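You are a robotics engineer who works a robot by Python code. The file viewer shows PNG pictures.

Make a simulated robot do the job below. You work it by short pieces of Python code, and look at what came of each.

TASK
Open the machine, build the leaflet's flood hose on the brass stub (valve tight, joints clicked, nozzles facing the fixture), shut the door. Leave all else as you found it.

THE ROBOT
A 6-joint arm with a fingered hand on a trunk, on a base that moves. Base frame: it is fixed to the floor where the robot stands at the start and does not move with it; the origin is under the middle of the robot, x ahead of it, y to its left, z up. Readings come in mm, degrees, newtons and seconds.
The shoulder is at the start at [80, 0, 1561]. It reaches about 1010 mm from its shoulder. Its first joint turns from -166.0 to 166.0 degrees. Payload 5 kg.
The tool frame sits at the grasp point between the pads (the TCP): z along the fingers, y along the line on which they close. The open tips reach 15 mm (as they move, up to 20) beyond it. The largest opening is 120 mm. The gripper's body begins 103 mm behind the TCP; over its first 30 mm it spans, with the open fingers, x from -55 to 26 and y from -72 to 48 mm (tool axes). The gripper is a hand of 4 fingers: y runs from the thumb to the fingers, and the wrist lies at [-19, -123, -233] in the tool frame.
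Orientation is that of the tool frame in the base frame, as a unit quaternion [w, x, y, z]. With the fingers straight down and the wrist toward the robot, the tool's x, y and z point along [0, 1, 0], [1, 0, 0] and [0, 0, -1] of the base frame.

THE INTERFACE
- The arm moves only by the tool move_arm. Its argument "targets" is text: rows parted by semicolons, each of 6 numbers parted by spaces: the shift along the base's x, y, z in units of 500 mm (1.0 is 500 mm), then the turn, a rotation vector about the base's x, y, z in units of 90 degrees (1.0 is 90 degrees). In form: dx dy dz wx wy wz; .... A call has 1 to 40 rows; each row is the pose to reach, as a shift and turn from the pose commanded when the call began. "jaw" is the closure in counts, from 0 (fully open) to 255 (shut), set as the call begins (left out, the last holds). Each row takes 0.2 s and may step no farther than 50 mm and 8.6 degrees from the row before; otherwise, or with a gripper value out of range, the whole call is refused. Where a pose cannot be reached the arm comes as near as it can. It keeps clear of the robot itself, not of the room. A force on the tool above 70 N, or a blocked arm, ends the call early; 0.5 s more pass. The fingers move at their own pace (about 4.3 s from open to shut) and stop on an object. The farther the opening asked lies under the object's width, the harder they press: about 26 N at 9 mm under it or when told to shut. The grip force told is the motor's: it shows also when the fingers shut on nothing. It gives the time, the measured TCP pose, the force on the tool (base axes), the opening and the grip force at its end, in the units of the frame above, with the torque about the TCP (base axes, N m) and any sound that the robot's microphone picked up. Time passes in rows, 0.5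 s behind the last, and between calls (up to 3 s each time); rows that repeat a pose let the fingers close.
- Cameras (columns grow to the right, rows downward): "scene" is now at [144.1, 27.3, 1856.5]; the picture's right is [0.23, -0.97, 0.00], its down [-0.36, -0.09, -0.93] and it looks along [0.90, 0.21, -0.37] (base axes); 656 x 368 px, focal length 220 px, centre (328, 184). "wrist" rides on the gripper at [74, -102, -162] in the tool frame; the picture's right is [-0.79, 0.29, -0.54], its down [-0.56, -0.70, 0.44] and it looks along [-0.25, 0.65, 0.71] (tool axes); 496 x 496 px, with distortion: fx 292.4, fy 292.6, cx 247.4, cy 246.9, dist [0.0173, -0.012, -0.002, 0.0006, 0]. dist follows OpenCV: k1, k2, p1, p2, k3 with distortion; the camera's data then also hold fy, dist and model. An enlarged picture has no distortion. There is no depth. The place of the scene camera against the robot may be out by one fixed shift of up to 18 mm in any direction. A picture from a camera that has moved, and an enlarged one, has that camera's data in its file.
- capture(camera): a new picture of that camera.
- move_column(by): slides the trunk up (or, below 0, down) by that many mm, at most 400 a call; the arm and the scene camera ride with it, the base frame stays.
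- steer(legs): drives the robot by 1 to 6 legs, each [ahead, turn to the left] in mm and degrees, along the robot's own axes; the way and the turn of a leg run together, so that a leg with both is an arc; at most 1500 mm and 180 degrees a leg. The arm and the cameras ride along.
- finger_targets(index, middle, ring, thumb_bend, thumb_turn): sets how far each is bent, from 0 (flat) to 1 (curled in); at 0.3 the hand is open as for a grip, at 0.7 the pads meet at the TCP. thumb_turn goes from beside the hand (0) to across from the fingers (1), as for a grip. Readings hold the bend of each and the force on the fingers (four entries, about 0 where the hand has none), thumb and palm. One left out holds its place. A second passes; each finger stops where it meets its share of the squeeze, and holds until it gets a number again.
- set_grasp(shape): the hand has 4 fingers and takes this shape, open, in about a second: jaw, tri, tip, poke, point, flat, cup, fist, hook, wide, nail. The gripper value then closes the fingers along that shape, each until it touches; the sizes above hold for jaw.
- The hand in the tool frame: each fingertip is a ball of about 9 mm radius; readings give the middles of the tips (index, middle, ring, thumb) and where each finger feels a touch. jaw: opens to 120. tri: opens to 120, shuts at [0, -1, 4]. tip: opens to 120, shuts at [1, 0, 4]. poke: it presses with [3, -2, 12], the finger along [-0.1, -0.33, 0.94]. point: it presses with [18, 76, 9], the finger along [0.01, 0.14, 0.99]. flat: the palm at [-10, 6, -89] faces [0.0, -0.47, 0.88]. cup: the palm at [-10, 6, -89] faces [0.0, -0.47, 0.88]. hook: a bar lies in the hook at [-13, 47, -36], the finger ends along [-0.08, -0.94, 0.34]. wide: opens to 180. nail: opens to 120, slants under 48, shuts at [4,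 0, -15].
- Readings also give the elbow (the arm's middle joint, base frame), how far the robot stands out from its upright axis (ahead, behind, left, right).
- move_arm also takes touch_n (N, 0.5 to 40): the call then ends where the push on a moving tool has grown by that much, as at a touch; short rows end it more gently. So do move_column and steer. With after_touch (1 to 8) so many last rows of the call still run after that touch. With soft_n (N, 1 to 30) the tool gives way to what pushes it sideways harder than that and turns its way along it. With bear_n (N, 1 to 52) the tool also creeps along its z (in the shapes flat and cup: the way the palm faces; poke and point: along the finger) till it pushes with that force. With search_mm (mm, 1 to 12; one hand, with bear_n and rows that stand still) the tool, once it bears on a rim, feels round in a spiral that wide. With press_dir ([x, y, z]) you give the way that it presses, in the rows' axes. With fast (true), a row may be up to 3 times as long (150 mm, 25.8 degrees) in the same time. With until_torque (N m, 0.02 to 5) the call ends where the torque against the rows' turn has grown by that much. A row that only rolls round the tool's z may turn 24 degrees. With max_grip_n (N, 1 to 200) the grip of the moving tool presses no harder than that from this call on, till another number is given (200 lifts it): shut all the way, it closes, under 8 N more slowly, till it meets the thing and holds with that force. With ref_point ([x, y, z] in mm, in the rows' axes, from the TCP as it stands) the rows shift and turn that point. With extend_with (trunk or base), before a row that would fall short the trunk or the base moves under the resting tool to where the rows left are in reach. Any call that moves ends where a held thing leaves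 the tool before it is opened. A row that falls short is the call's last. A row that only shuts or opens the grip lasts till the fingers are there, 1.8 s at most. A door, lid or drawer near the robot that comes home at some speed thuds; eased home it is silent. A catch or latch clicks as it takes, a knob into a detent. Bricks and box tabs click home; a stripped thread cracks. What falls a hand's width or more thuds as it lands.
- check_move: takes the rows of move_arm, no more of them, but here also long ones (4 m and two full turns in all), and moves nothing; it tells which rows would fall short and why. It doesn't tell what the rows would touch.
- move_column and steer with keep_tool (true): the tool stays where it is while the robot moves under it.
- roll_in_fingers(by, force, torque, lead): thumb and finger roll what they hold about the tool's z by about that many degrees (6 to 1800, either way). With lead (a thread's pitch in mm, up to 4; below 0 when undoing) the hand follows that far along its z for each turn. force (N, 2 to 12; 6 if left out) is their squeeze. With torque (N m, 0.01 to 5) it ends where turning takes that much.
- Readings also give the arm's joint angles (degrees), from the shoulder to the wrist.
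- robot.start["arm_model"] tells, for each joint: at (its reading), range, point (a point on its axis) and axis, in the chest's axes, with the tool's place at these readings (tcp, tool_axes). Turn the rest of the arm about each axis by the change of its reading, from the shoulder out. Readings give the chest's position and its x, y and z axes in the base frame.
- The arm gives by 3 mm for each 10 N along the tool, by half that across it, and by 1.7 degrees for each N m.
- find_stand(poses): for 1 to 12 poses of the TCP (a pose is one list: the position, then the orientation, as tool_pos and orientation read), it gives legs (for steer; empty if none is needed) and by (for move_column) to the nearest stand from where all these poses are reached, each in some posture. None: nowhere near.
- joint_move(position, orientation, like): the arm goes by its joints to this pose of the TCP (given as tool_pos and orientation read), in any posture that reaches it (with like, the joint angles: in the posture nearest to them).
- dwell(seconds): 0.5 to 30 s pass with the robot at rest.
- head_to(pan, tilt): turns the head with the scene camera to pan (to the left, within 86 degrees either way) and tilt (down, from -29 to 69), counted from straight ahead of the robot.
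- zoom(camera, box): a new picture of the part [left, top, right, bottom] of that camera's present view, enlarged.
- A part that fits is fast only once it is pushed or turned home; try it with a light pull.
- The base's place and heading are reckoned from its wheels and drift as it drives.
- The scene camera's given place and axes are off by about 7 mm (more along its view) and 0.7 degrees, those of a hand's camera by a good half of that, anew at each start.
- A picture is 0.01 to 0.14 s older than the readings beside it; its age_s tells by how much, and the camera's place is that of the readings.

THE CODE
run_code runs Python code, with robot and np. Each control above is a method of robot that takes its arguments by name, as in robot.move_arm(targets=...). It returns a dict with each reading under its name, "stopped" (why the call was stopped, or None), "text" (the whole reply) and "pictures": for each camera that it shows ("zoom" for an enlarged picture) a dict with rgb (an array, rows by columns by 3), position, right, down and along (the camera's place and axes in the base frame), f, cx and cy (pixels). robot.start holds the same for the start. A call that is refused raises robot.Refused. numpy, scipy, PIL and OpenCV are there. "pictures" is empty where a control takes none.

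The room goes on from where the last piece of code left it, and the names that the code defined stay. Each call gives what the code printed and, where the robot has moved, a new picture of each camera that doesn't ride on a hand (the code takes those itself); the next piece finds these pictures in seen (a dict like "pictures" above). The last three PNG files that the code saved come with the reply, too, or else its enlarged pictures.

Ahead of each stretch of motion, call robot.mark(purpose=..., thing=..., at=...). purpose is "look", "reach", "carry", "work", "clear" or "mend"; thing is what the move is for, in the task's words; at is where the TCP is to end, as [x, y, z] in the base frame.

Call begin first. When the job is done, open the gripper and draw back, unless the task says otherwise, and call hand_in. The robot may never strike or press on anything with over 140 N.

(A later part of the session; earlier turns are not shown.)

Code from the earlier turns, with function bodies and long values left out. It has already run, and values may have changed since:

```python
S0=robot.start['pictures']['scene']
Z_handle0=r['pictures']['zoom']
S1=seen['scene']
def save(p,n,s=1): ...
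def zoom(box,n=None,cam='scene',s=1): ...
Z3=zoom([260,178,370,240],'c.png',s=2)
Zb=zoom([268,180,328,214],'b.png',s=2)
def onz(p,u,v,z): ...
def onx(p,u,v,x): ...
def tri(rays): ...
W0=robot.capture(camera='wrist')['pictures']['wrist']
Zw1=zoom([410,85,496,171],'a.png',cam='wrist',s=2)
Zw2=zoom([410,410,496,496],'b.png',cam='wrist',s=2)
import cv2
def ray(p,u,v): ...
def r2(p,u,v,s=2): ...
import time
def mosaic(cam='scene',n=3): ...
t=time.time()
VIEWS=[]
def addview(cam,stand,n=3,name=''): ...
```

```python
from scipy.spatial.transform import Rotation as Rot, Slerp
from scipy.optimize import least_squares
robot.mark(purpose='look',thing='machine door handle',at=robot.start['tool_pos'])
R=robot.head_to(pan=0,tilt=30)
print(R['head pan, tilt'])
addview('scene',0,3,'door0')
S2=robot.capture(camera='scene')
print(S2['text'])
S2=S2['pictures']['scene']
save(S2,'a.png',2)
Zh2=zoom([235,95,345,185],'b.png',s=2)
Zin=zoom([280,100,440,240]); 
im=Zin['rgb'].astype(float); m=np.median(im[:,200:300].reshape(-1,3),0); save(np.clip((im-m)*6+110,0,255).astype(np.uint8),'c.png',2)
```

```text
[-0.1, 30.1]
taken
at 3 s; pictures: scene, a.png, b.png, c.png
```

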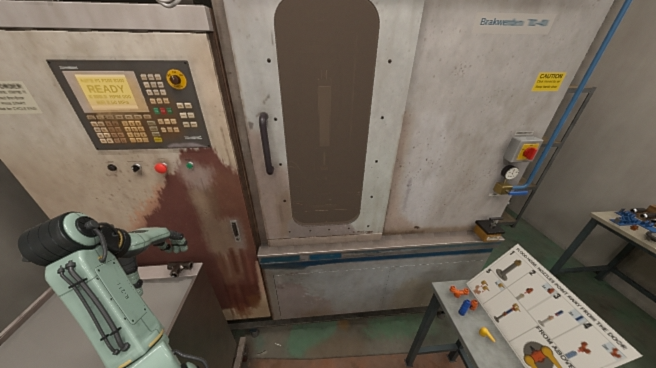

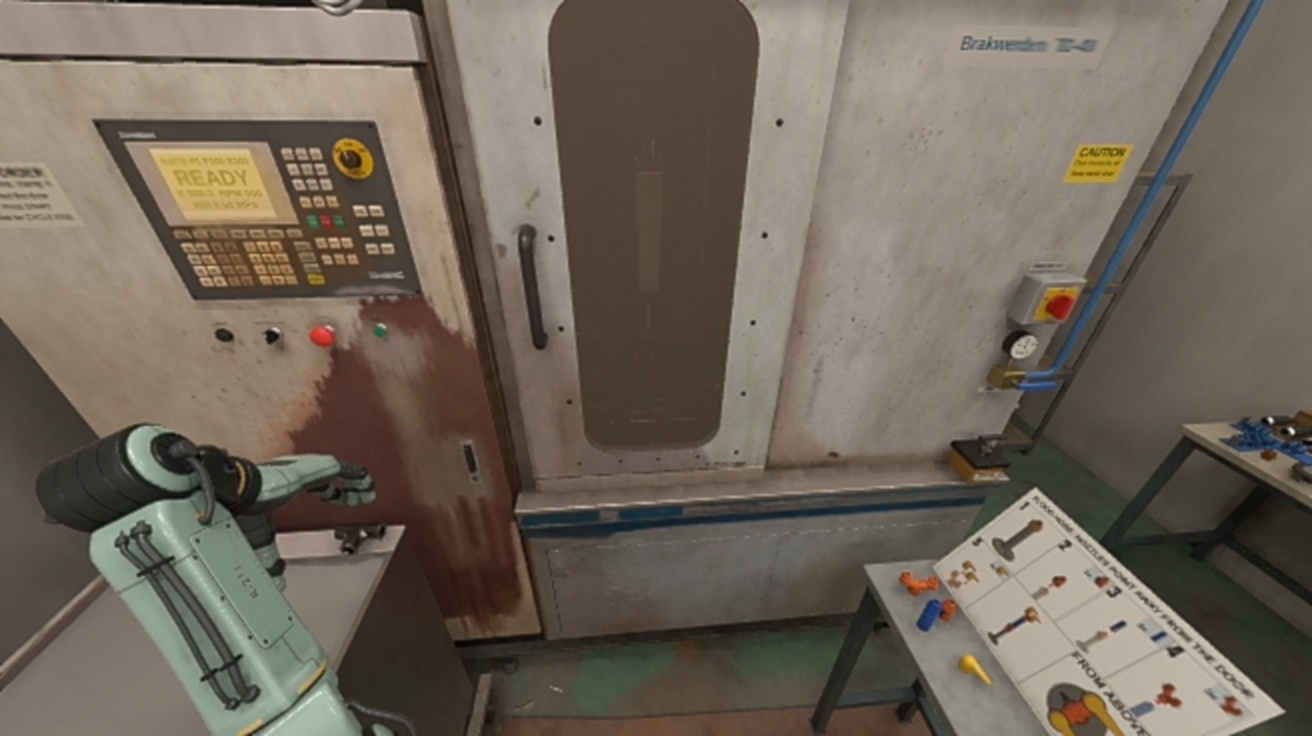

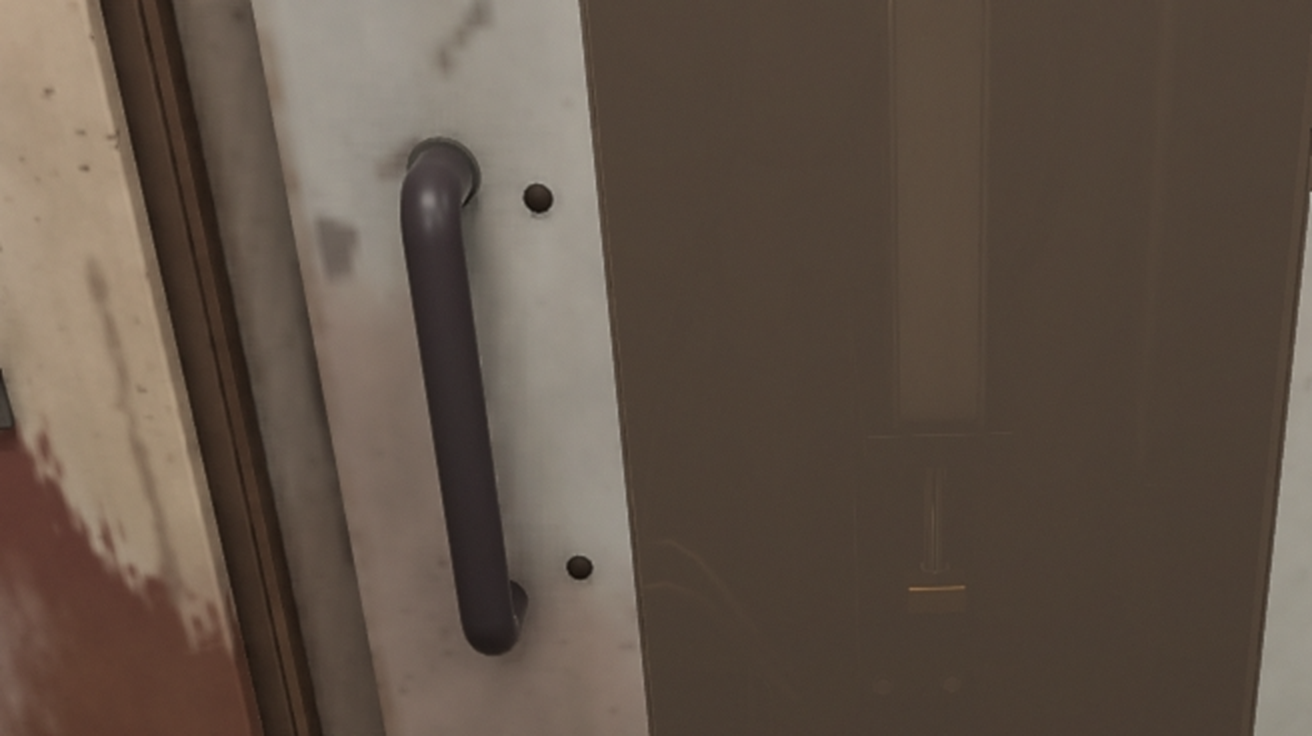

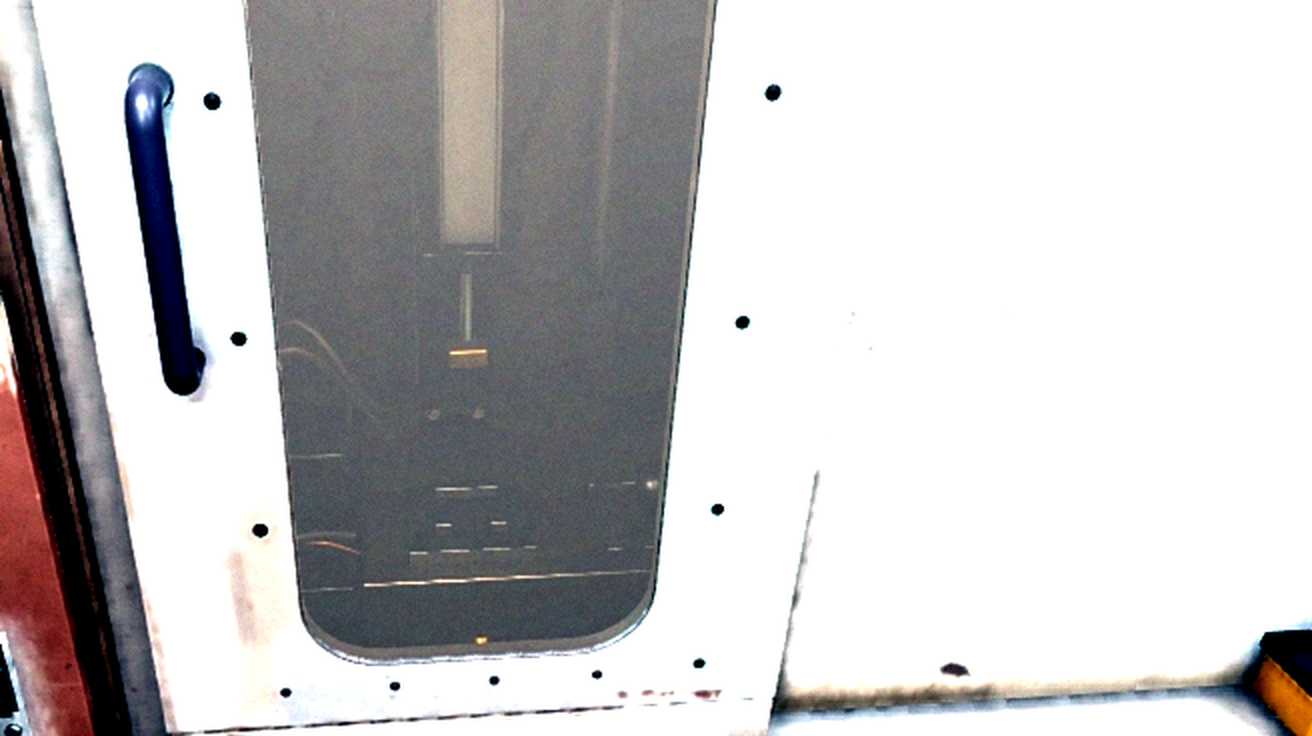

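```python
Zc1=zoom([510,60,590,105],'a.png')
Zp2=zoom([420,275,530,345],'b.png',s=2)
Zg=zoom([480,125,570,205],'c.png')
AM=robot.start['arm_model']
AP=np.array(AM['point']);AA=np.array(AM['axis']);A0=np.array(AM['at']);ARNG=np.array(AM['range'])
TCP0=np.array(AM['tcp']);TR0=np.array(AM['tool_axes']).T
JI=[0,1,3,4,5,6]
def fk(q,full=False):
    Rm=np.eye(3);t=np.zeros(3);pts={}
    for i in JI:
        pts[i]=Rm@AP[i]+t
        Ri=Rot.from_rotvec(AA[i]/np.linalg.norm(AA[i])*np.radians(q[i]-A0[i])).as_matrix()
        t=t+Rm@(AP[i]-Ri@AP[i]);Rm=Rm@Ri
    return (Rm@TCP0+t,Rm@TR0,pts) if full else (Rm@TCP0+t,Rm@TR0)
def q2R(q): return Rot.from_quat([q[1],q[2],q[3],q[0]]).as_matrix()
def R2q(M):
    q=Rot.from_matrix(M).as_quat(); return [float(q[3]),float(q[0]),float(q[1]),float(q[2])]
def Rz(a): return Rot.from_euler('z',a,degrees=True).as_matrix()
def Ry(a): return Rot.from_euler('y',a,degrees=True).as_matrix()
def Rx(a): return Rot.from_euler('x',a,degrees=True).as_matrix()
def ik(p,M,q0,chest,head=0):
    C=Rz(head);pc=C.T@(np.array(p,float)-np.array(chest,float));Mc=C.T@M
    def f(x):
        q=np.zeros(7);q[JI]=x;a,b=fk(q)
        return np.r_[a-pc,300*Rot.from_matrix(b@Mc.T).as_rotvec()]
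    lo,hi=ARNG[JI,0],ARNG[JI,1]
    s=least_squares(f,np.clip(np.array(q0,float)[JI],lo+.01,hi-.01),bounds=(lo,hi),max_nfev=40)
    q=np.zeros(7);q[JI]=s.x
    return q,float(np.linalg.norm(s.fun))
RD=np.array([[0,1,0],[1,0,0],[0,0,-1.]]).T
print(fk(A0,True))
print(robot.start['text'])
```

```text
(array([ 550.1,  456.4, -230.5]), array([[ 0.,  1.,  0.],
       [ 1.,  0.,  0.],
       [ 0.,  0., -1.]]), {0: array([ 79.8,  -0.3, 102.1]), 1: array([79.9, -0.3, -2.9]), 3: array([ 282.8,  255.2, -249.5]), 4: array([ 342.1,  329.9, -184.4]), 5: array([426.8, 436.6,   2.3]), 6: array([469. , 436.7, -53.6])})
t: 0.0
tool_pos: [551.1, 457.1, 1337.3]
orientation: [-0.001, 0.708, 0.707, 0.001]
ft_force: [-0.2, -0.1, -0.4]
ft_torque: [-0.02, 0.01, 0.0]
grip_width: 119.8
gripper_force: 0.0
shape: jaw
bend: [0.3, 0.3, 0.3, 0.3, 0.97]
finger forces: [0.0, 0.1, 0.0, 0.0, 0.0, 0.0]
fingertips: [[7.9, 67.7, 3.7], [-14.7, 69.5, 5.8], [-35.7, 69.5, -0.8], [-0.4, -69.3, 1.7]]
joint angles: [-51.5, 47.5, 0.0, 96.4, -31.3, -115.0, 30.7]
elbow: [281.0, 254.8, 1315.2]
trunk travel left (down, up): [-840.0, 0.0]
robot x, y, heading: [1.2, 1.7, 0.1]
stands out: [642.0, 296.0, 548.0, 338.0]
chest position: [1.0, 0.6, 1564.2]
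chest axes: [[1.0, 0.0, -0.0001], [0.0, 1.0, -0.0002], [0.0001, 0.0002, 1.0]]
head pan, tilt: [13.3, 22.0]
at 3 s; pictures: a.png, b.png, c.png
```

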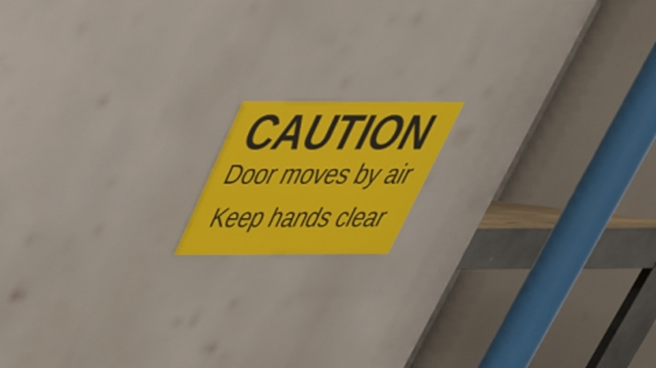

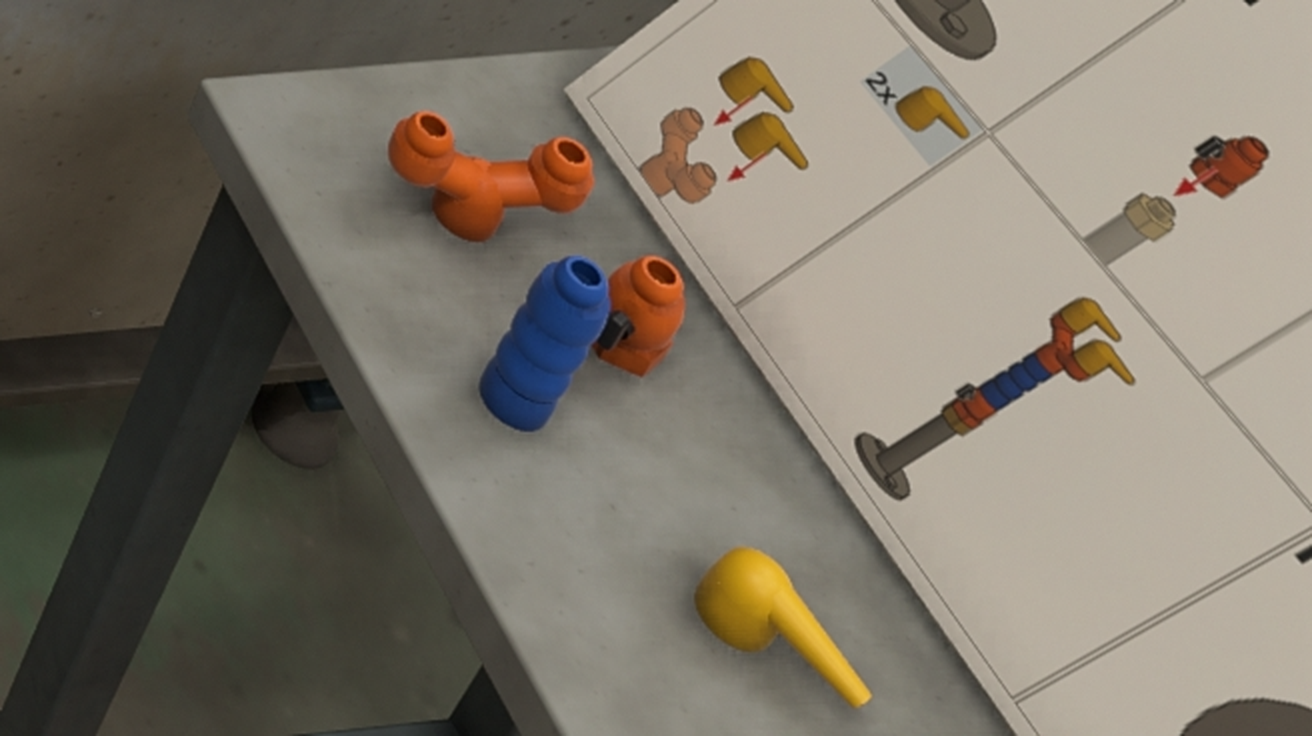

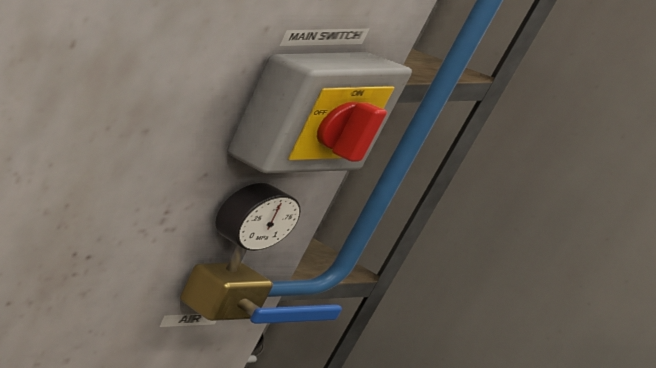

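```python
T=VIEWS[0]['tiles']
im=np.vstack([T[3]['rgb'],T[6]['rgb']]).astype(float)
m=np.median(T[3]['rgb'][100:300,50:300].reshape(-1,3),0)
save(np.clip((im-m)*5+110,0,255).astype(np.uint8),'a.png',1.5)
for k in (3,6): print(T[k]['f'],T[k]['cx'],T[k]['cy'])
Zhand=zoom([90,205,200,300],'b.png',s=2)
```

```text
658.9 982.5 184.0
658.1 981.3 -182.5
at 3 s; pictures: a.png, b.png
```

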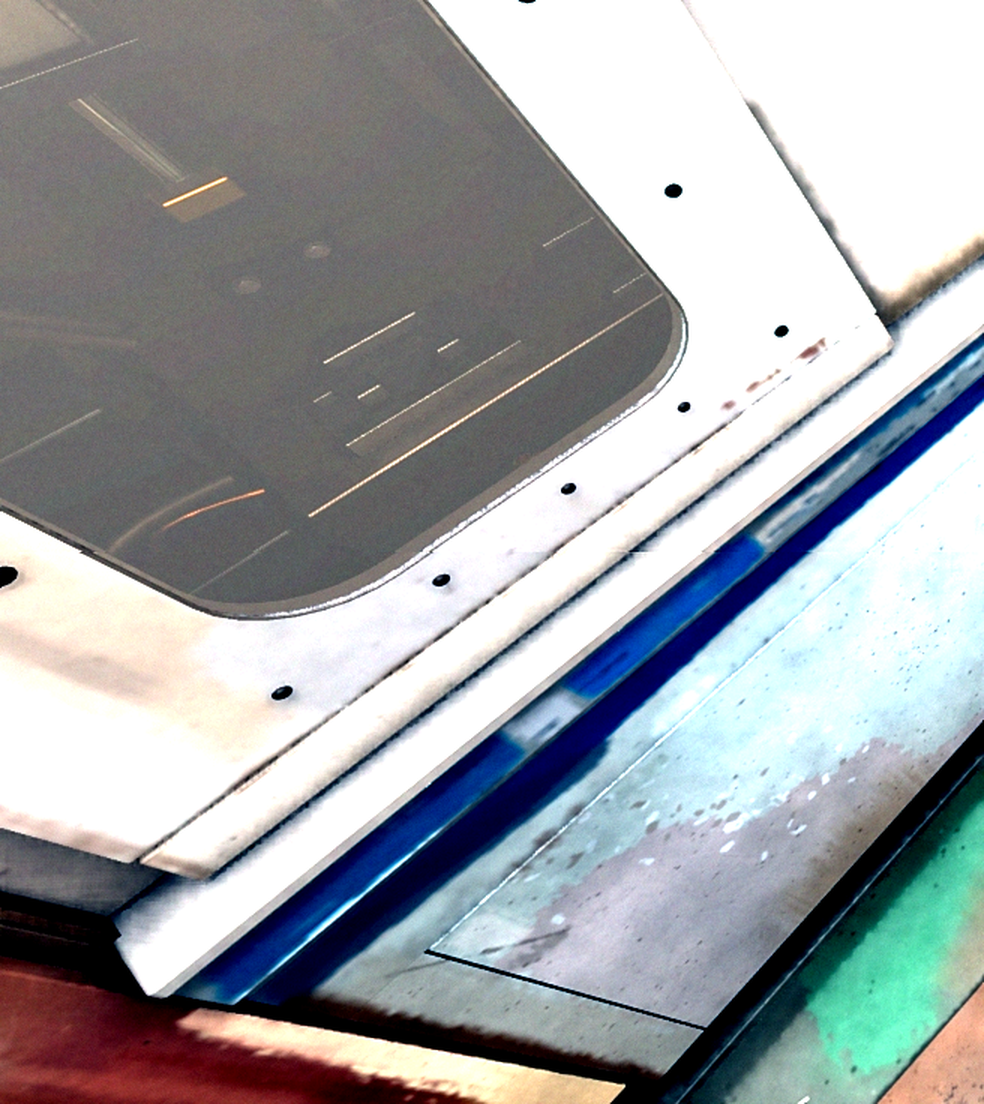

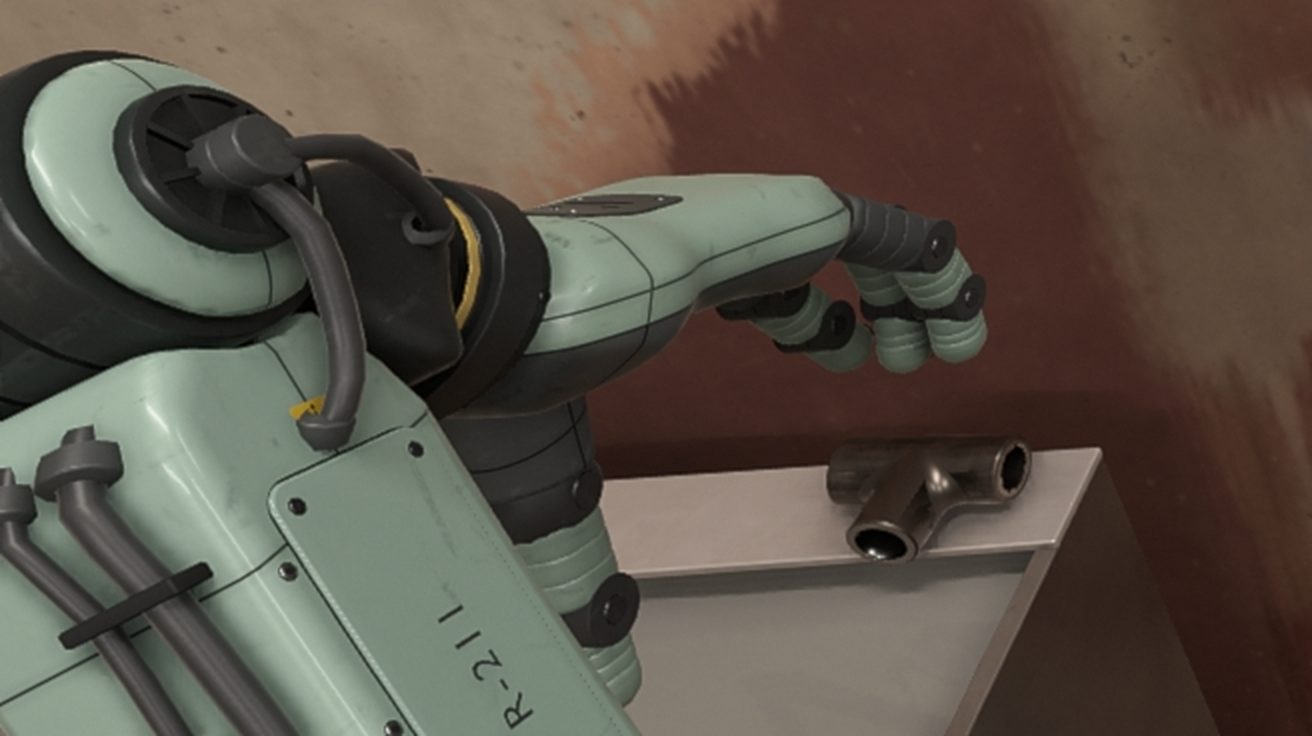

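```python
CAL=np.zeros(15)   # scene rot(deg), scene t(cam), scene shift(robot), wrist rot, wrist t
SIG=np.array([.6,.6,.6,4,4,7,9,9,9,.35,.35,.35,2.5,2.5,4])
def iswrist(p): return p['rgb'].shape[0]==496
def campose(p,c=None):
    c=CAL if c is None else c
    if '_M' not in p:
        M=np.array([p['right'],p['down'],p['along']],float).T
        U,_,V=np.linalg.svd(M);p['_M']=U@V
    M=p['_M'];o=np.array(p['position'],float)
    if iswrist(p): return o+M@c[12:15],M@Rot.from_rotvec(np.radians(c[9:12])).as_matrix()
    return o+M@c[3:6]+Rz(p.get('head',0))@c[6:9],M@Rot.from_rotvec(np.radians(c[0:3])).as_matrix()
def nrm(p,u,v,s=1):
    u=(u+.5)/s-.5;v=(v+.5)/s-.5
    if p.get('dist') is not None:
        K=np.array([[p['f'],0,p['cx']],[0,p.get('fy',p['f']),p['cy']],[0,0,1]])
        x,y=cv2.undistortPoints(np.array([[[u,v]]],float),K,np.array(p['dist'],float))[0,0]
    else: x,y=(u-p['cx'])/p['f'],(v-p['cy'])/p.get('fy',p['f'])
    d=np.array([x,y,1.]);return d/np.linalg.norm(d)
def ray(p,u,v,s=1,c=None):
    o,M=campose(p,c);return o,M@nrm(p,u,v,s)
def r2(p,u,v,s=2,c=None): return ray(p,u,v,s,c)
def proj(p,X,s=1,c=None):
    o,M=campose(p,c);x=(np.atleast_2d(X)-o)@M
    if p.get('dist') is not None:
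        K=np.array([[p['f'],0,p['cx']],[0,p.get('fy',p['f']),p['cy']],[0,0,1]])
        uv=cv2.projectPoints(x,np.zeros(3),np.zeros(3),K,np.array(p['dist'],float))[0][:,0]
    else: uv=np.c_[p['cx']+p['f']*x[:,0]/x[:,2],p['cy']+p.get('fy',p['f'])*x[:,1]/x[:,2]]
    return (uv+.5)*s-.5
def z2(p,u,v,z,s=2):
    o,d=ray(p,u,v,s); return o+d*(z-o[2])/d[2]
PTS={
'foot':[(Zw1,365,600,2),(Z_handle0,608,582,2),(Zh2,500,603,2)],
'tcorner':[(Zw2,165,187,2),(Z3,44,272,2),(Zp2,203,80,2)],
'lcorner':[(Zw2,532,442,2),(Zb,367,77,2),(Zp2,565,90,2)],
'Ynear':[(Zw2,529,522,2),(Zb,213,263,2),(Zp2,432,126,2)],
'Yfar':[(Zw2,656,653,2),(Zb,397,156,2),(Zp2,571,152,2)],
'hose':[(Zw2,754,950,2),(Zb,476,305,2),(Zp2,585,273,2)],
'valve':[(Zb,578,228,2),(Zp2,659,271,2)],
'b1':[(T[3],673,190,1.5),(Zin,717,509,2)],
'b2':[(T[3],782,331,1.5),(Zin,699,663,2)],
'b3':[(T[3],684,407,1.5),(Zin,597,674,2)],
'b4':[(T[3],569,488,1.5),(Zin,494,680,2)],
'b5':[(T[6],441,580-552,1.5),(Zin,395,686,2)],
'b6':[(T[6],282,692-552,1.5),(Zin,286,692,2)],
'stub':[(T[3],525,458,1.5),(Zin,481,640,2)],
'clampL':[(T[3],164,205,1.5),(Zin,450,352,2)],
'fixL':[(T[3],310,515,1.5),(Zin,364,585,2)],
}
Rs=robot.start
tipsW=np.array(R['tool_pos'])+np.array(R['fingertips'])@q2R(R['orientation']).T
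KNOWN=[(Zhand,843,345,2,tipsW[0]),(Zhand,902,347,2,tipsW[1]),(Zhand,960,336,2,tipsW[2])]
def resid(c):
    out=[c/SIG]
    for k,obs in PTS.items():
        rays=[ray(*o,c=c) for o in obs];X,_=tri(rays)
        for o,d in rays: out.append(np.cross(X-o,d)/np.linalg.norm(X-o)/(0.0012 if k not in('stub','foot') else 0.004))
    for p,u,v,s,X in KNOWN:
        o,d=ray(p,u,v,s,c);out.append(np.cross(X-o,d)/1.5)
    return np.concatenate(out)
s=least_squares(resid,CAL,loss='soft_l1');CAL=s.x
np.set_printoptions(precision=2,suppress=True)
print(CAL,s.cost)
for k,obs in PTS.items(): print(k,tri([ray(*o) for o in obs]))
print('bar low',tri([r2(Zw1,430,720),r2(Z_handle0,599,605),r2(Zh2,492,628)]))
```

```text
[-0.7   0.68 -0.11  0.72 -0.92  3.87  3.75  0.94  1.89  0.1   0.08 -0.19
  0.32 -0.38 -0.03] 3.3282054638732075
foot (array([1019.04,  239.02, 1400.7 ]), [0.1, 0.5, 0.6])
tcorner (array([ 851.14, -545.45,  837.97]), [0.1, 0.4, 0.3])
lcorner (array([ 841.01, -714.6 ,  844.46]), [0.2, 0.2, 0.3])
Ynear (array([ 787.27, -607.45,  896.63]), [0.1, 0.2, 0.3])
Yfar (array([ 773.79, -662.85,  896.93]), [0.4, 0.4, 0.1])
hose (array([ 696.7 , -613.38,  933.31]), [0.2, 0.3, 0.1])
valve (array([ 726.96, -679.08,  884.14]), [0.1, 0.1])
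b1 (array([1059.96, -232.09, 1225.29]), [0.3, 0.3])
b2 (array([1064.68, -235.43, 1028.16]), [0.3, 0.3])
b3 (array([1053.27, -128.2 , 1023.45]), [0.4, 0.4])
b4 (array([1048.85,  -21.85, 1019.86]), [0.0, 0.0])
b5 (array([1031.55,   79.  , 1027.54]), [0.3, 0.3])
b6 (array([1026.57,  188.73, 1024.44]), [0.2, 0.2])
stub (array([1125.98,  -10.79, 1010.5 ]), [3.0, 3.0])
clampL (array([1335.74,   26.44, 1253.71]), [0.2, 0.2])
fixL (array([1231.22,  127.44, 1001.71]), [0.3, 0.3])
bar low (array([ 984.27,  235.31, 1403.55]), [1.3, 0.7, 0.8])
at 3 s; pictures: none, as the robot has not moved
```

```python
np.set_printoptions(precision=1,suppress=True,linewidth=160)
n1=z2(Z3,570,308,872);n1t=z2(Z3,663,328,866);n2=z2(Z3,850,405,872);n2t=z2(Z3,900,488,866)
for a,b in((n1,n1t),(n2,n2t)): print(a,b,np.degrees(np.arctan2(*(b-a)[1::-1])))
print('handle top',onx(Zh2,432/2,200/2,984))
a=z2(Zin,168,733,990);b=z2(Zin,770,702,990);print(a,b,np.degrees(np.arctan2(*(a-b)[1::-1])))
a=z2(Z3,44,272,838);b=z2(Z3,884,706,838);print(a,b,np.degrees(np.arctan2(*(a-b)[1::-1])))
ROOM=4.7
RH=Rz(ROOM)@np.array([[0,0,1],[0,-1,0],[1,0,0.]]).T
def RY(a): return Rz(a)@RD
def study(bx,by,h):
    print('stand',bx,by,h)
    q=A0.copy()
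    for nm,p,M,cz in [('h0',(984,236,1470),RH,1564),('h1',(1005,-14,1470),RH,1564),('h2',(1026,-264,1470),RH,1564),('h2b',(940,-264,1470),RH,1564),
        ('mid',(900,-450,1250),RY(-20),1464),
        ('valve',(727,-680,875),RY(-30),1364),('hose',(697,-613,900),RY(-60),1364),('Y',(780,-635,865),RY(-14),1364),('n1',(610,-660,860),RY(-70),1364),('n2',(490,-680,860),RY(-115),1364),
        ('mid',(900,-350,1050),RY(0),1364),('mid2',(900,0,1100),RY(45),1364),
        ('s45',(1150,0,1045),RY(45),1364),('s95',(1150,0,1045),RY(95),1364),('s45',(1150,0,1045),RY(45),1564),('sY',(1150,0,1170),RY(5),1564),('sN',(1150,0,1220),RY(95),1564)]:
        q,e=ik(p,M,q,(bx,by,cz),h);print('  ',nm,q,round(e,1))
study(393,-62,-18);study(330,-60,-20)
```

```text
[ 610.5 -653.2  872. ] [ 571.3 -672.2  866. ] -154.08067938767164
[ 473.5 -681.5  872. ] [ 432.7 -660.5  866. ] 152.77165591268823
handle top [ 984.   234.2 1625. ]
[1004.8  307.   990. ] [1047.4 -311.   990. ] 93.94411996969728
[ 850.6 -545.3  838. ] [ 387.3 -580.9  838. ] 4.391827762693473
stand 393 -62 -18
   h0 [-75.4  31.    0.  105.2 -89.8 -89.8 133.8] 0.0
   h1 [-49.   14.3   0.  135.5 -66.5 -76.9 117.4] 0.0
   h2 [ -4.8  12.4   0.  138.7 -21.6 -62.8 100.2] 0.0
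   h2b [ -0.5   2.7   0.  147.  -17.9 -58.8  99.3] 26.4
   mid [  30.5   37.6    0.   117.1   20.5 -115.   -12.8] 36.3
   valve [ 57.5  29.5   0.   80.8  25.6 -83.3 -42.3] 0.0
   hose [ 52.8  15.9   0.  107.2   6.4 -86.6  -9. ] 0.0
   Y [ 52.8  29.5   0.   79.1  30.3 -86.7 -52.6] 0.0
   n1 [ 62.1  15.8   0.  100.    6.2 -79.3  -9.3] 0.0
   n2 [ 65.3  16.6   0.   98.9 -18.6 -83.2  28.5] 0.0
   mid [  24.7   24.5    0.   123.6   27.3 -115.   -23.4] 9.8
   mid2 [ -14.    18.4    0.   136.5   34.9 -115.   -21.5] 60.2
   s45 [-16.7  45.    0.   82.6  26.1 -99.2 -35.4] 0.0
   s95 [ -15.3   62.1    0.    46.8   39.3 -109.6  -84.3] 0.0
   s45 [-16.7  35.3   0.   65.6  26.7 -75.2 -47.2] 0.0
   sY [-23.8  34.    0.   90.   -0.5 -87.    0.7] 0.0
   sN [ -15.3   60.9    0.    45.    38.6 -107.3  -86.3] 0.0
stand 330 -60 -20
   h0 [-71.7  35.2   0.   97.1 -86.  -85.6 137.6] 0.0
   h1 [-46.3  20.    0.  125.7 -63.3 -72.9 120.2] 0.0
   h2 [ -9.1  18.6   0.  128.1 -25.1 -59.3 103.4] 0.0
   h2b [ -6.   10.2   0.  142.2 -20.5 -63.9  99.3] 0.0
   mid [  22.4   43.9    0.   107.9   15.1 -115.   -11.4] 9.6
   valve [ 49.4  32.3   0.   76.   22.9 -79.1 -37.9] 0.0
   hose [ 43.5  19.    0.  102.5   2.1 -84.5  -3. ] 0.0
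   Y [ 44.9  33.1   0.   72.9  28.2 -81.7 -48.9] 0.0
   n1 [ 52.7  17.8   0.   97.1   1.6 -77.9  -2.5] 0.0
   n2 [ 55.8  18.    0.   96.7 -22.4 -84.9  35.2] 0.0
   mid [  17.1   30.2    0.   114.4   23.  -111.9  -22.2] 0.0
   mid2 [ -17.2   27.3    0.   124.3   32.7 -115.   -23.3] 40.7
   s45 [-18.9  54.2   0.   63.4  25.7 -90.1 -39.7] 0.0
   s95 [-17.5  78.5   0.   11.9  36.6 -92.1 -96.2] 21.9
   s45 [-18.7  66.6   0.    2.   36.1 -49.  -66.1] 15.5
   sY [-25.   77.2   0.    2.    0.8 -51.7  -1.1] 82.9
   sN [-17.5  76.6   0.   11.9  36.5 -90.3 -97.4] 24.2
at 3 s; pictures: none, as the robot has not moved
```

```python
from scipy.ndimage import gaussian_filter1d
def upd(r):
    global R
    if 'tool_pos' in r: R=r
    return r
def cur(): return np.array(R['tool_pos'],float),q2R(R['orientation'])
def plan(wps,v=40,w=7.5,blend=0.08,ramp=3,start=None):
    p0,M0=cur() if start is None else start
    P=[p0];Ms=[M0]
    for p,M in wps:
        P.append(np.array(p,float));Ms.append(Ms[-1] if M is None else M)
    Q=Rot.from_matrix(np.array(Ms))
    L=[max(np.linalg.norm(P[i+1]-P[i])/v,np.degrees((Q[i+1]*Q[i].inv()).magnitude())/w,1e-3) for i in range(len(P)-1)]
    s=np.r_[0,np.cumsum(L)];N=600;ss=np.linspace(0,s[-1],N)
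    pp=np.array([np.interp(ss,s,np.array(P)[:,k]) for k in range(3)]).T
    qq=Slerp(s,Q)(np.clip(ss,0,s[-1])).as_quat()
    for i in range(1,N):
        if qq[i]@qq[i-1]<0: qq[i]*=-1
    if len(wps)>1 and blend>0:
        X=np.c_[pp,qq];Xe=np.r_[2*X[0]-X[:0:-1],X,2*X[-1]-X[-2::-1]]
        X=gaussian_filter1d(Xe,min(blend*N,N*1.0/s[-1]),axis=0)[N-1:2*N-1];pp=X[:,:3];qq=X[:,3:]
    QQ=Rot.from_quat(qq)
    dl=np.maximum(np.linalg.norm(np.diff(pp,axis=0),axis=1)/v,np.degrees((QQ[1:]*QQ[:-1].inv()).magnitude())/w)+1e-9
    cs=np.r_[0,np.cumsum(dl)]
    n=1
    while True:
        k=np.arange(n);pr=np.minimum(1,np.minimum(k+1,n-k)/(ramp+.0001))
        if pr.sum()>=cs[-1]: break
        n+=1
    at=np.clip(np.cumsum(pr)/pr.sum()*cs[-1],0,cs[-1])
    po=np.array([np.interp(at,cs,pp[:,k]) for k in range(3)]).T
    return list(zip(po,Slerp(cs,QQ)(at).as_matrix()))
def rows(poses,ref=None):
    p0,M0=cur() if ref is None else ref
    return '; '.join(' '.join('%.5f'%x for x in np.r_[(p-p0)/500,Rot.from_matrix(M@M0.T).as_rotvec()/(np.pi/2)]) for p,M in poses)
def simq(poses,every=3,q=None,cz=None):
    q=np.array(R['joint angles']) if q is None else q;ch=np.array(R['chest position'],float)+[0,0,3.5];h=R['robot x, y, heading'][2]
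    if cz: ch[2]=cz
    worst=0
    for i,(p,M) in enumerate(poses):
        q,e=ik(p,M,q,ch,h);worst=max(worst,e)
        if every and (i%every==0 or i==len(poses)-1 or e>1):
            pts=fk(q,True)[2];print(i,p,q,round(e,1),'elb',(ch+Rz(h)@pts[3]).round(),'wr',(ch+Rz(h)@pts[5]).round())
    return q,worst
def brief(r=None):
    r=R if r is None else r
    M=q2R(r['orientation'])
    skip=('orientation','elbow','trunk travel','stands out','chest axes','head pan','shape','t:','tool_pos')
    print('t',r['t'],'pos',r['tool_pos'],'yaw %.1f'%np.degrees(np.arctan2(M[1,1],M[0,1])),'z',np.round(M[:,2]*57.3,1),'| stopped:',r['stopped'])
    print('   '+' | '.join(l for l in r['text'].split('\n') if not l.startswith(skip)))
def run(poses,**kw):
    for i in range(0,len(poses),40):
        r=upd(robot.move_arm(targets=rows(poses[i:i+40]),**kw))
        if r['stopped']: break
    brief();return r
def mark(purpose,thing,at): robot.mark(purpose=purpose,thing=thing,at=[float(x) for x in at])
pl=plan([((440,455,1400),Slerp([0,1],Rot.from_matrix([RD,Rz(18)@RH]))(.55).as_matrix()),((356,421,1470),Rz(18)@RH)])
print(len(pl));simq(pl)
print(robot.check_move(targets=rows(pl))['text'])
```

```text
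17
0 [ 546.6  457.2 1339.7] [ -51.9   46.6    0.    98.5  -31.9 -114.9   32.4] 0.0 elb [ 279.  254. 1313.] wr [ 419.  433. 1570.]
3 [ 510.7  456.5 1360.1] [ -57.1   39.2    0.   112.9  -38.7 -111.5   45.5] 0.0 elb [ 237.  242. 1274.] wr [ 341.  404. 1556.]
6 [ 470.2  455.6 1382.9] [ -65.4   31.7    0.   122.5  -50.9 -104.5   63.1] 0.0 elb [ 183.  225. 1239.] wr [ 259.  391. 1528.]
9 [ 430.7  450.5 1408.3] [-74.9  25.8   0.  125.4 -66.8 -97.7  84.1] 0.0 elb [ 136.  206. 1215.] wr [ 187.  396. 1495.]
12 [ 393.3  436.1 1438.9] [-82.9  23.1   0.  123.4 -84.  -95.3 106.4] 0.0 elb [ 105.  195. 1206.] wr [ 132.  413. 1468.]
15 [ 360.1  422.7 1466.5] [-87.8  23.9   0.  118.1 -98.3 -97.4 125.6] 0.0 elb [  88.  200. 1208.] wr [  97.  440. 1452.]
16 [ 356.  421. 1470.] [ -88.3   24.1    0.   117.3 -100.   -97.9  127.9] 0.0 elb [  87.  202. 1209.] wr [  94.  445. 1451.]
every row is in reach
fingertips at the last pose, as now bent (base frame): [[385.0, 359.0, 1476.0], [386.0, 359.0, 1454.0], [382.0, 357.0, 1432.0], [330.0, 485.0, 1468.0]]
at 3 s; pictures: scene
```

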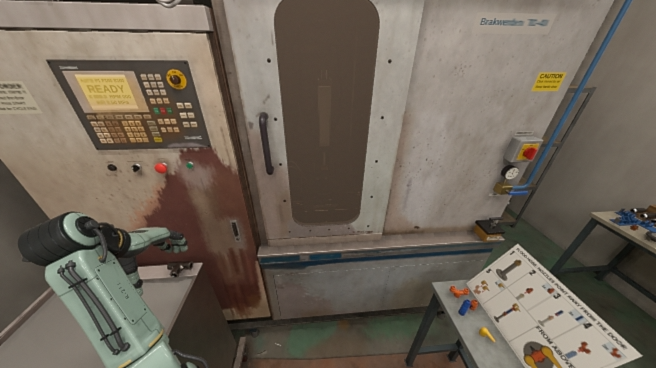

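```python
pl=plan([((356,421,1490),Rz(18)@RH)])
mark('reach','door handle',(356,421,1490))
run(pl,jaw=100)
addview('scene',0,3,'door1');addview('wrist',0,2,'w1')
W1=robot.capture(camera='wrist')['pictures']['wrist'];save(W1,'a.png',2)
R1=R
```

```text
t 7.3 pos [355.5, 418.9, 1489.5] yaw -67.3 z [52.9 22.1 -0.1] | stopped: None
   ft_force: [0.5, 0.7, 0.7] | ft_torque: [-0.02, 0.02, -0.01] | grip_width: 74.2 | gripper_force: 0.1 | bend: [0.46, 0.46, 0.46, 0.45, 0.99] | finger forces: [0.0, 0.0, 0.0, 0.0, 0.0, 0.0] | fingertips: [[8.6, 45.9, 4.6], [-14.0, 45.9, 5.1], [-36.0, 46.6, 0.7], [-1.0, -47.0, 4.2]] | joint angles: [-88.2, 26.3, 0.0, 118.1, -100.3, -97.3, 124.7] | joints allow a turn about the tool's z of: [40.0, -110.0] | robot x, y, heading: [1.2, 1.7, 0.1] | chest position: [1.0, 0.4, 1564.2]
at 7 s; pictures: scene, a.png
```

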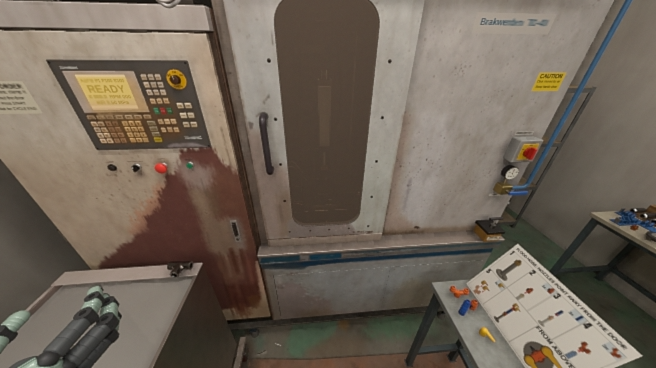

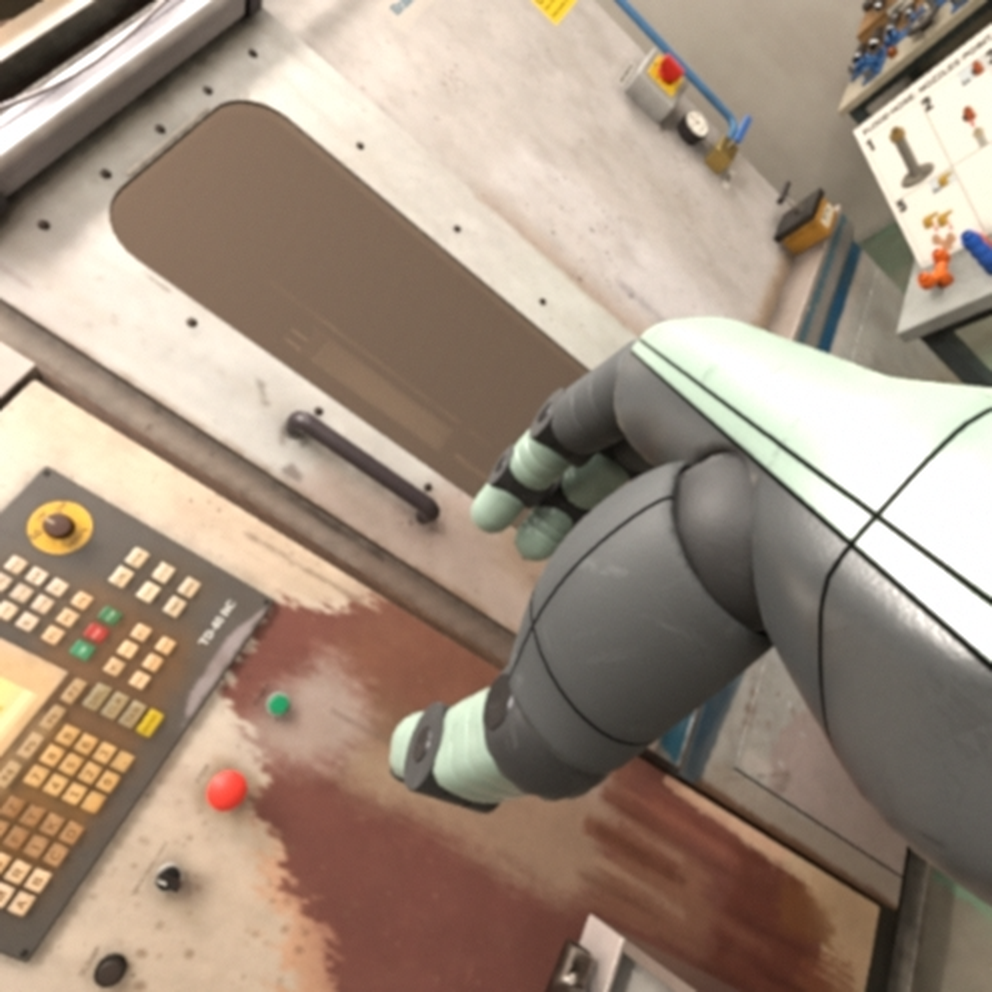

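```python
Zw3=zoom([413,100,496,183],'a.png',cam='wrist',s=2)
Zw4=zoom([135,180,290,335],'b.png',cam='wrist',s=2)
Zhand2=zoom([0,280,130,353],'c.png',s=2)
Zw5=zoom([160,50,290,180],cam='wrist')
```

```text
at 7 s; pictures: a.png, b.png, c.png
```

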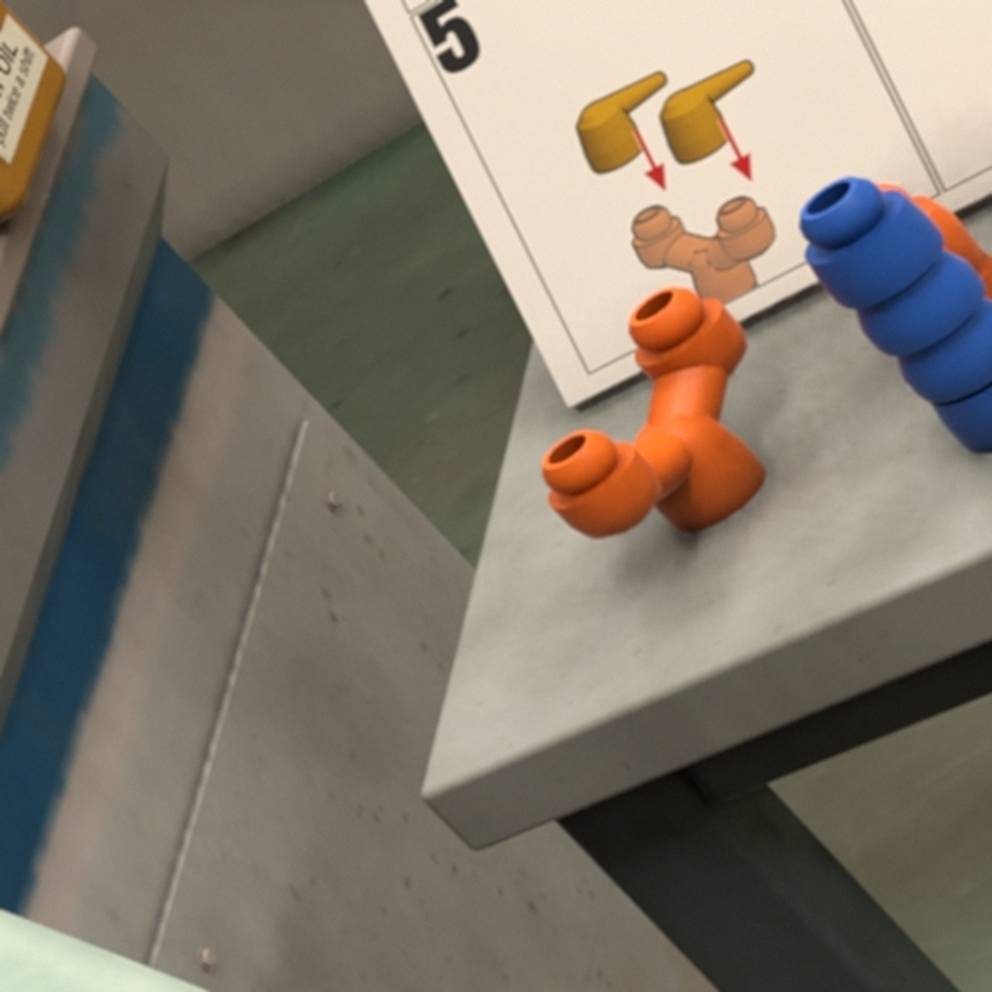

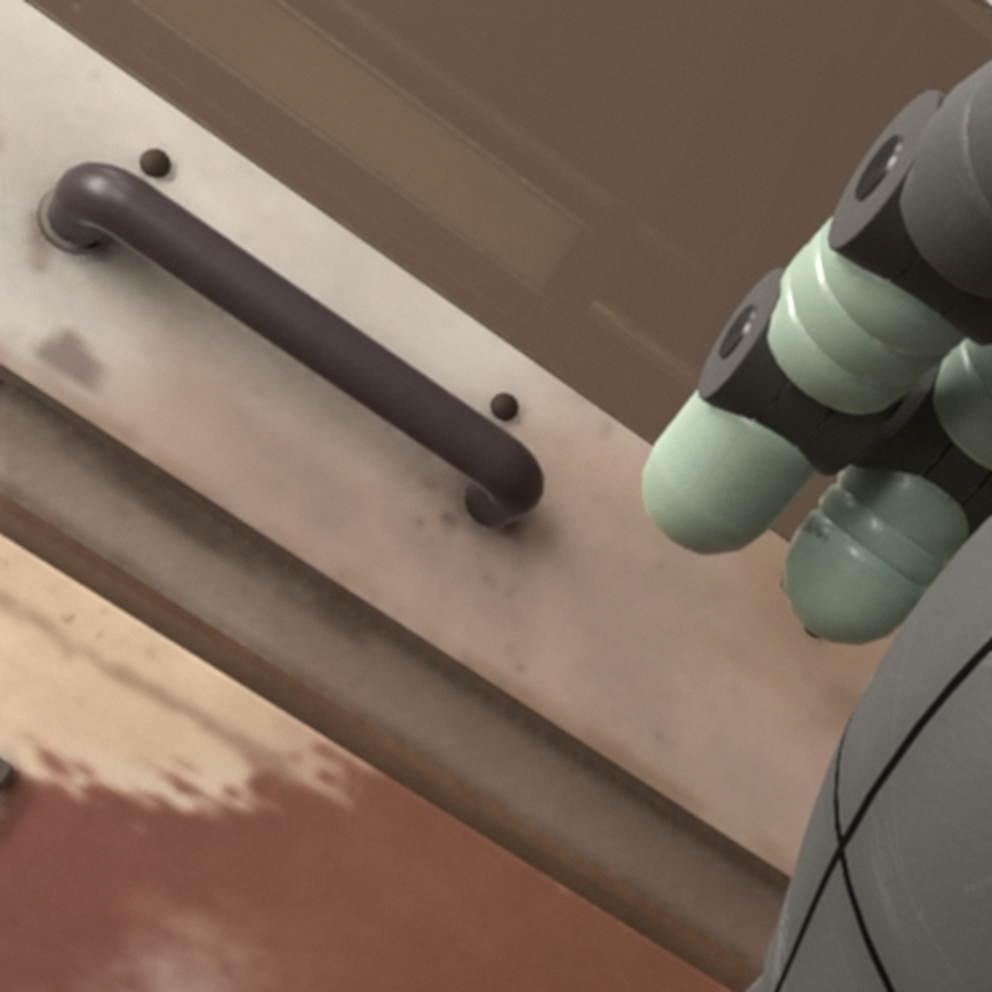

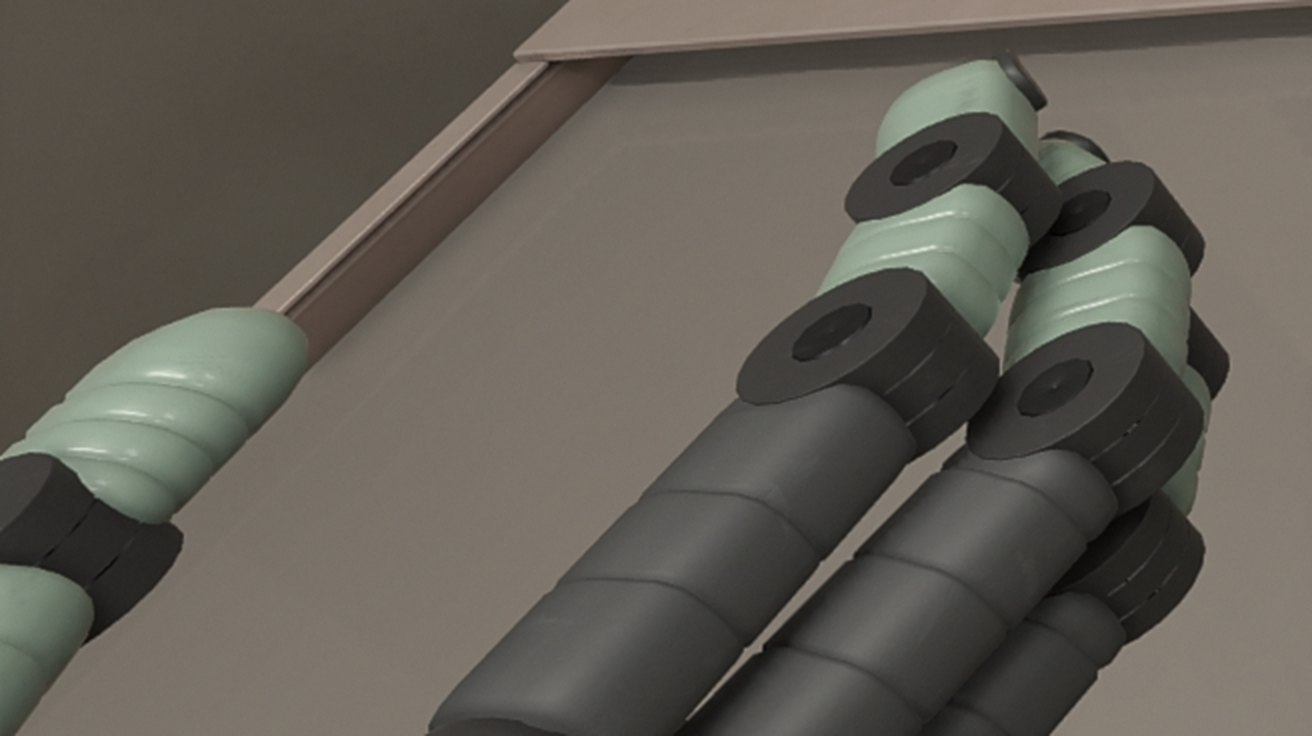

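```python
PTS['tcorner'].append((Zw3,423,797,2));PTS['lcorner'].append((Zw3,567,406,2));PTS['Ynear'].append((Zw3,567,448,2));PTS['Yfar'].append((Zw3,654,305,2));PTS['hose'].append((Zw3,828,197,2))
PTS['hb1']=[(Zw4,155,163,2),(Zh2,538,198,2),(Z_handle0,696,208,2)]
PTS['hb2']=[(Zw4,504,406,2),(Zh2,579,567,2),(Z_handle0,689,554,2)]
PTS['rb1']=[(W1,457,228,2),(Zin,773,92,2)]
PTS['rb2']=[(W1,542,301,2),(Zin,742,322,2)]
PTS['foot'].append((Zw4,490,502,2))
def tipsw(r): return np.array(r['tool_pos'])+np.array(r['fingertips'])@q2R(r['orientation']).T
tw=tipsw(R1)
print(proj(Zw4,tw,2),proj(Zhand2,tw,2))
KNOWN+= [(Zw4,708,487,2,tw[0]),(Zw4,849,580,2,tw[1])]
s=least_squares(resid,CAL,loss='soft_l1');CAL=s.x
print(CAL.round(2).tolist(),s.cost)
for k,obs in PTS.items(): print(k,tri([ray(*o) for o in obs]))
print(proj(Zw4,tw,2),proj(Zhand2,tw,2))
def vline(rays):
    A=[];b=[]
    for o,d in rays:
        n=np.array([-d[1],d[0]]);n/=np.linalg.norm(n);A.append(n);b.append(n@o[:2])
    x=np.linalg.lstsq(np.array(A),np.array(b),rcond=None)[0];return x,np.array(A)@x-b
print('bar',vline([r2(Zw4,320,342),r2(Zh2,460,400),r2(Zw1,800,515)]))
```

```text
[[ 746.7  483.9]
 [ 883.8  584.6]
 [1036.7  660.4]
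 [ 548.  1259.9]] [[ 980.2  112.5]
 [1052.2  191.1]
 [1112.3  287. ]
 [ 234.2  375.6]]
[-0.75, 0.71, -0.09, 0.29, -0.15, 3.59, 6.86, 2.96, 0.09, 0.02, 0.1, -0.06, 4.19, -0.52, -1.47] 5.1203760212308005
foot (array([1011. ,  238.3, 1403.7]), [1.0, 1.0, 0.6, 0.2])
tcorner (array([ 844.2, -537. ,  846.9]), [0.4, 0.5, 0.3, 0.3])
lcorner (array([ 833.5, -703.5,  854.3]), [0.2, 0.2, 0.4, 0.5])
Ynear (array([ 780.6, -597.9,  905.5]), [0.2, 0.1, 0.2, 0.3])
Yfar (array([ 767.4, -652.7,  905.7]), [0.5, 0.3, 0.1, 0.1])
hose (array([ 691.3, -603.7,  941.8]), [0.3, 0.3, 0.1, 0.1])
valve (array([ 721.6, -669.1,  892.4]), [0.1, 0.1])
b1 (array([1053.5, -228.1, 1228. ]), [0.3, 0.3])
b2 (array([1057. , -231.2, 1033.5]), [0.2, 0.2])
b3 (array([1045.7, -125. , 1029. ]), [0.3, 0.3])
b4 (array([1041.2,  -19.8, 1025.6]), [0.0, 0.0])
b5 (array([1024.1,   80. , 1033.3]), [0.2, 0.2])
b6 (array([1018.9,  188.4, 1030.5]), [0.1, 0.1])
stub (array([1117.4,   -8.9, 1016.4]), [3.0, 3.0])
clampL (array([1326.5,   27.8, 1256.2]), [0.1, 0.1])
fixL (array([1221.2,  127.7, 1008. ]), [0.4, 0.4])
hb1 (array([1017. ,  194.5, 1615.2]), [0.2, 0.3, 0.1])
hb2 (array([1016.4,  194.7, 1422. ]), [0.3, 0.3, 0.1])
rb1 (array([1048.4, -227.6, 1616.3]), [0.1, 0.1])
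rb2 (array([1048.1, -226.7, 1423.7]), [0.3, 0.3])
[[ 714.8  482. ]
 [ 852.1  581.8]
 [1004.6  656.8]
 [ 509.1 1251.9]] [[ 972.8  117.2]
 [1045.8  196.3]
 [1106.6  292.8]
 [ 218.5  383.8]]
bar (array([971. , 232.2]), array([ 0.2, -0.1, -0.1]))
at 7 s; pictures: none, as the robot has not moved
```

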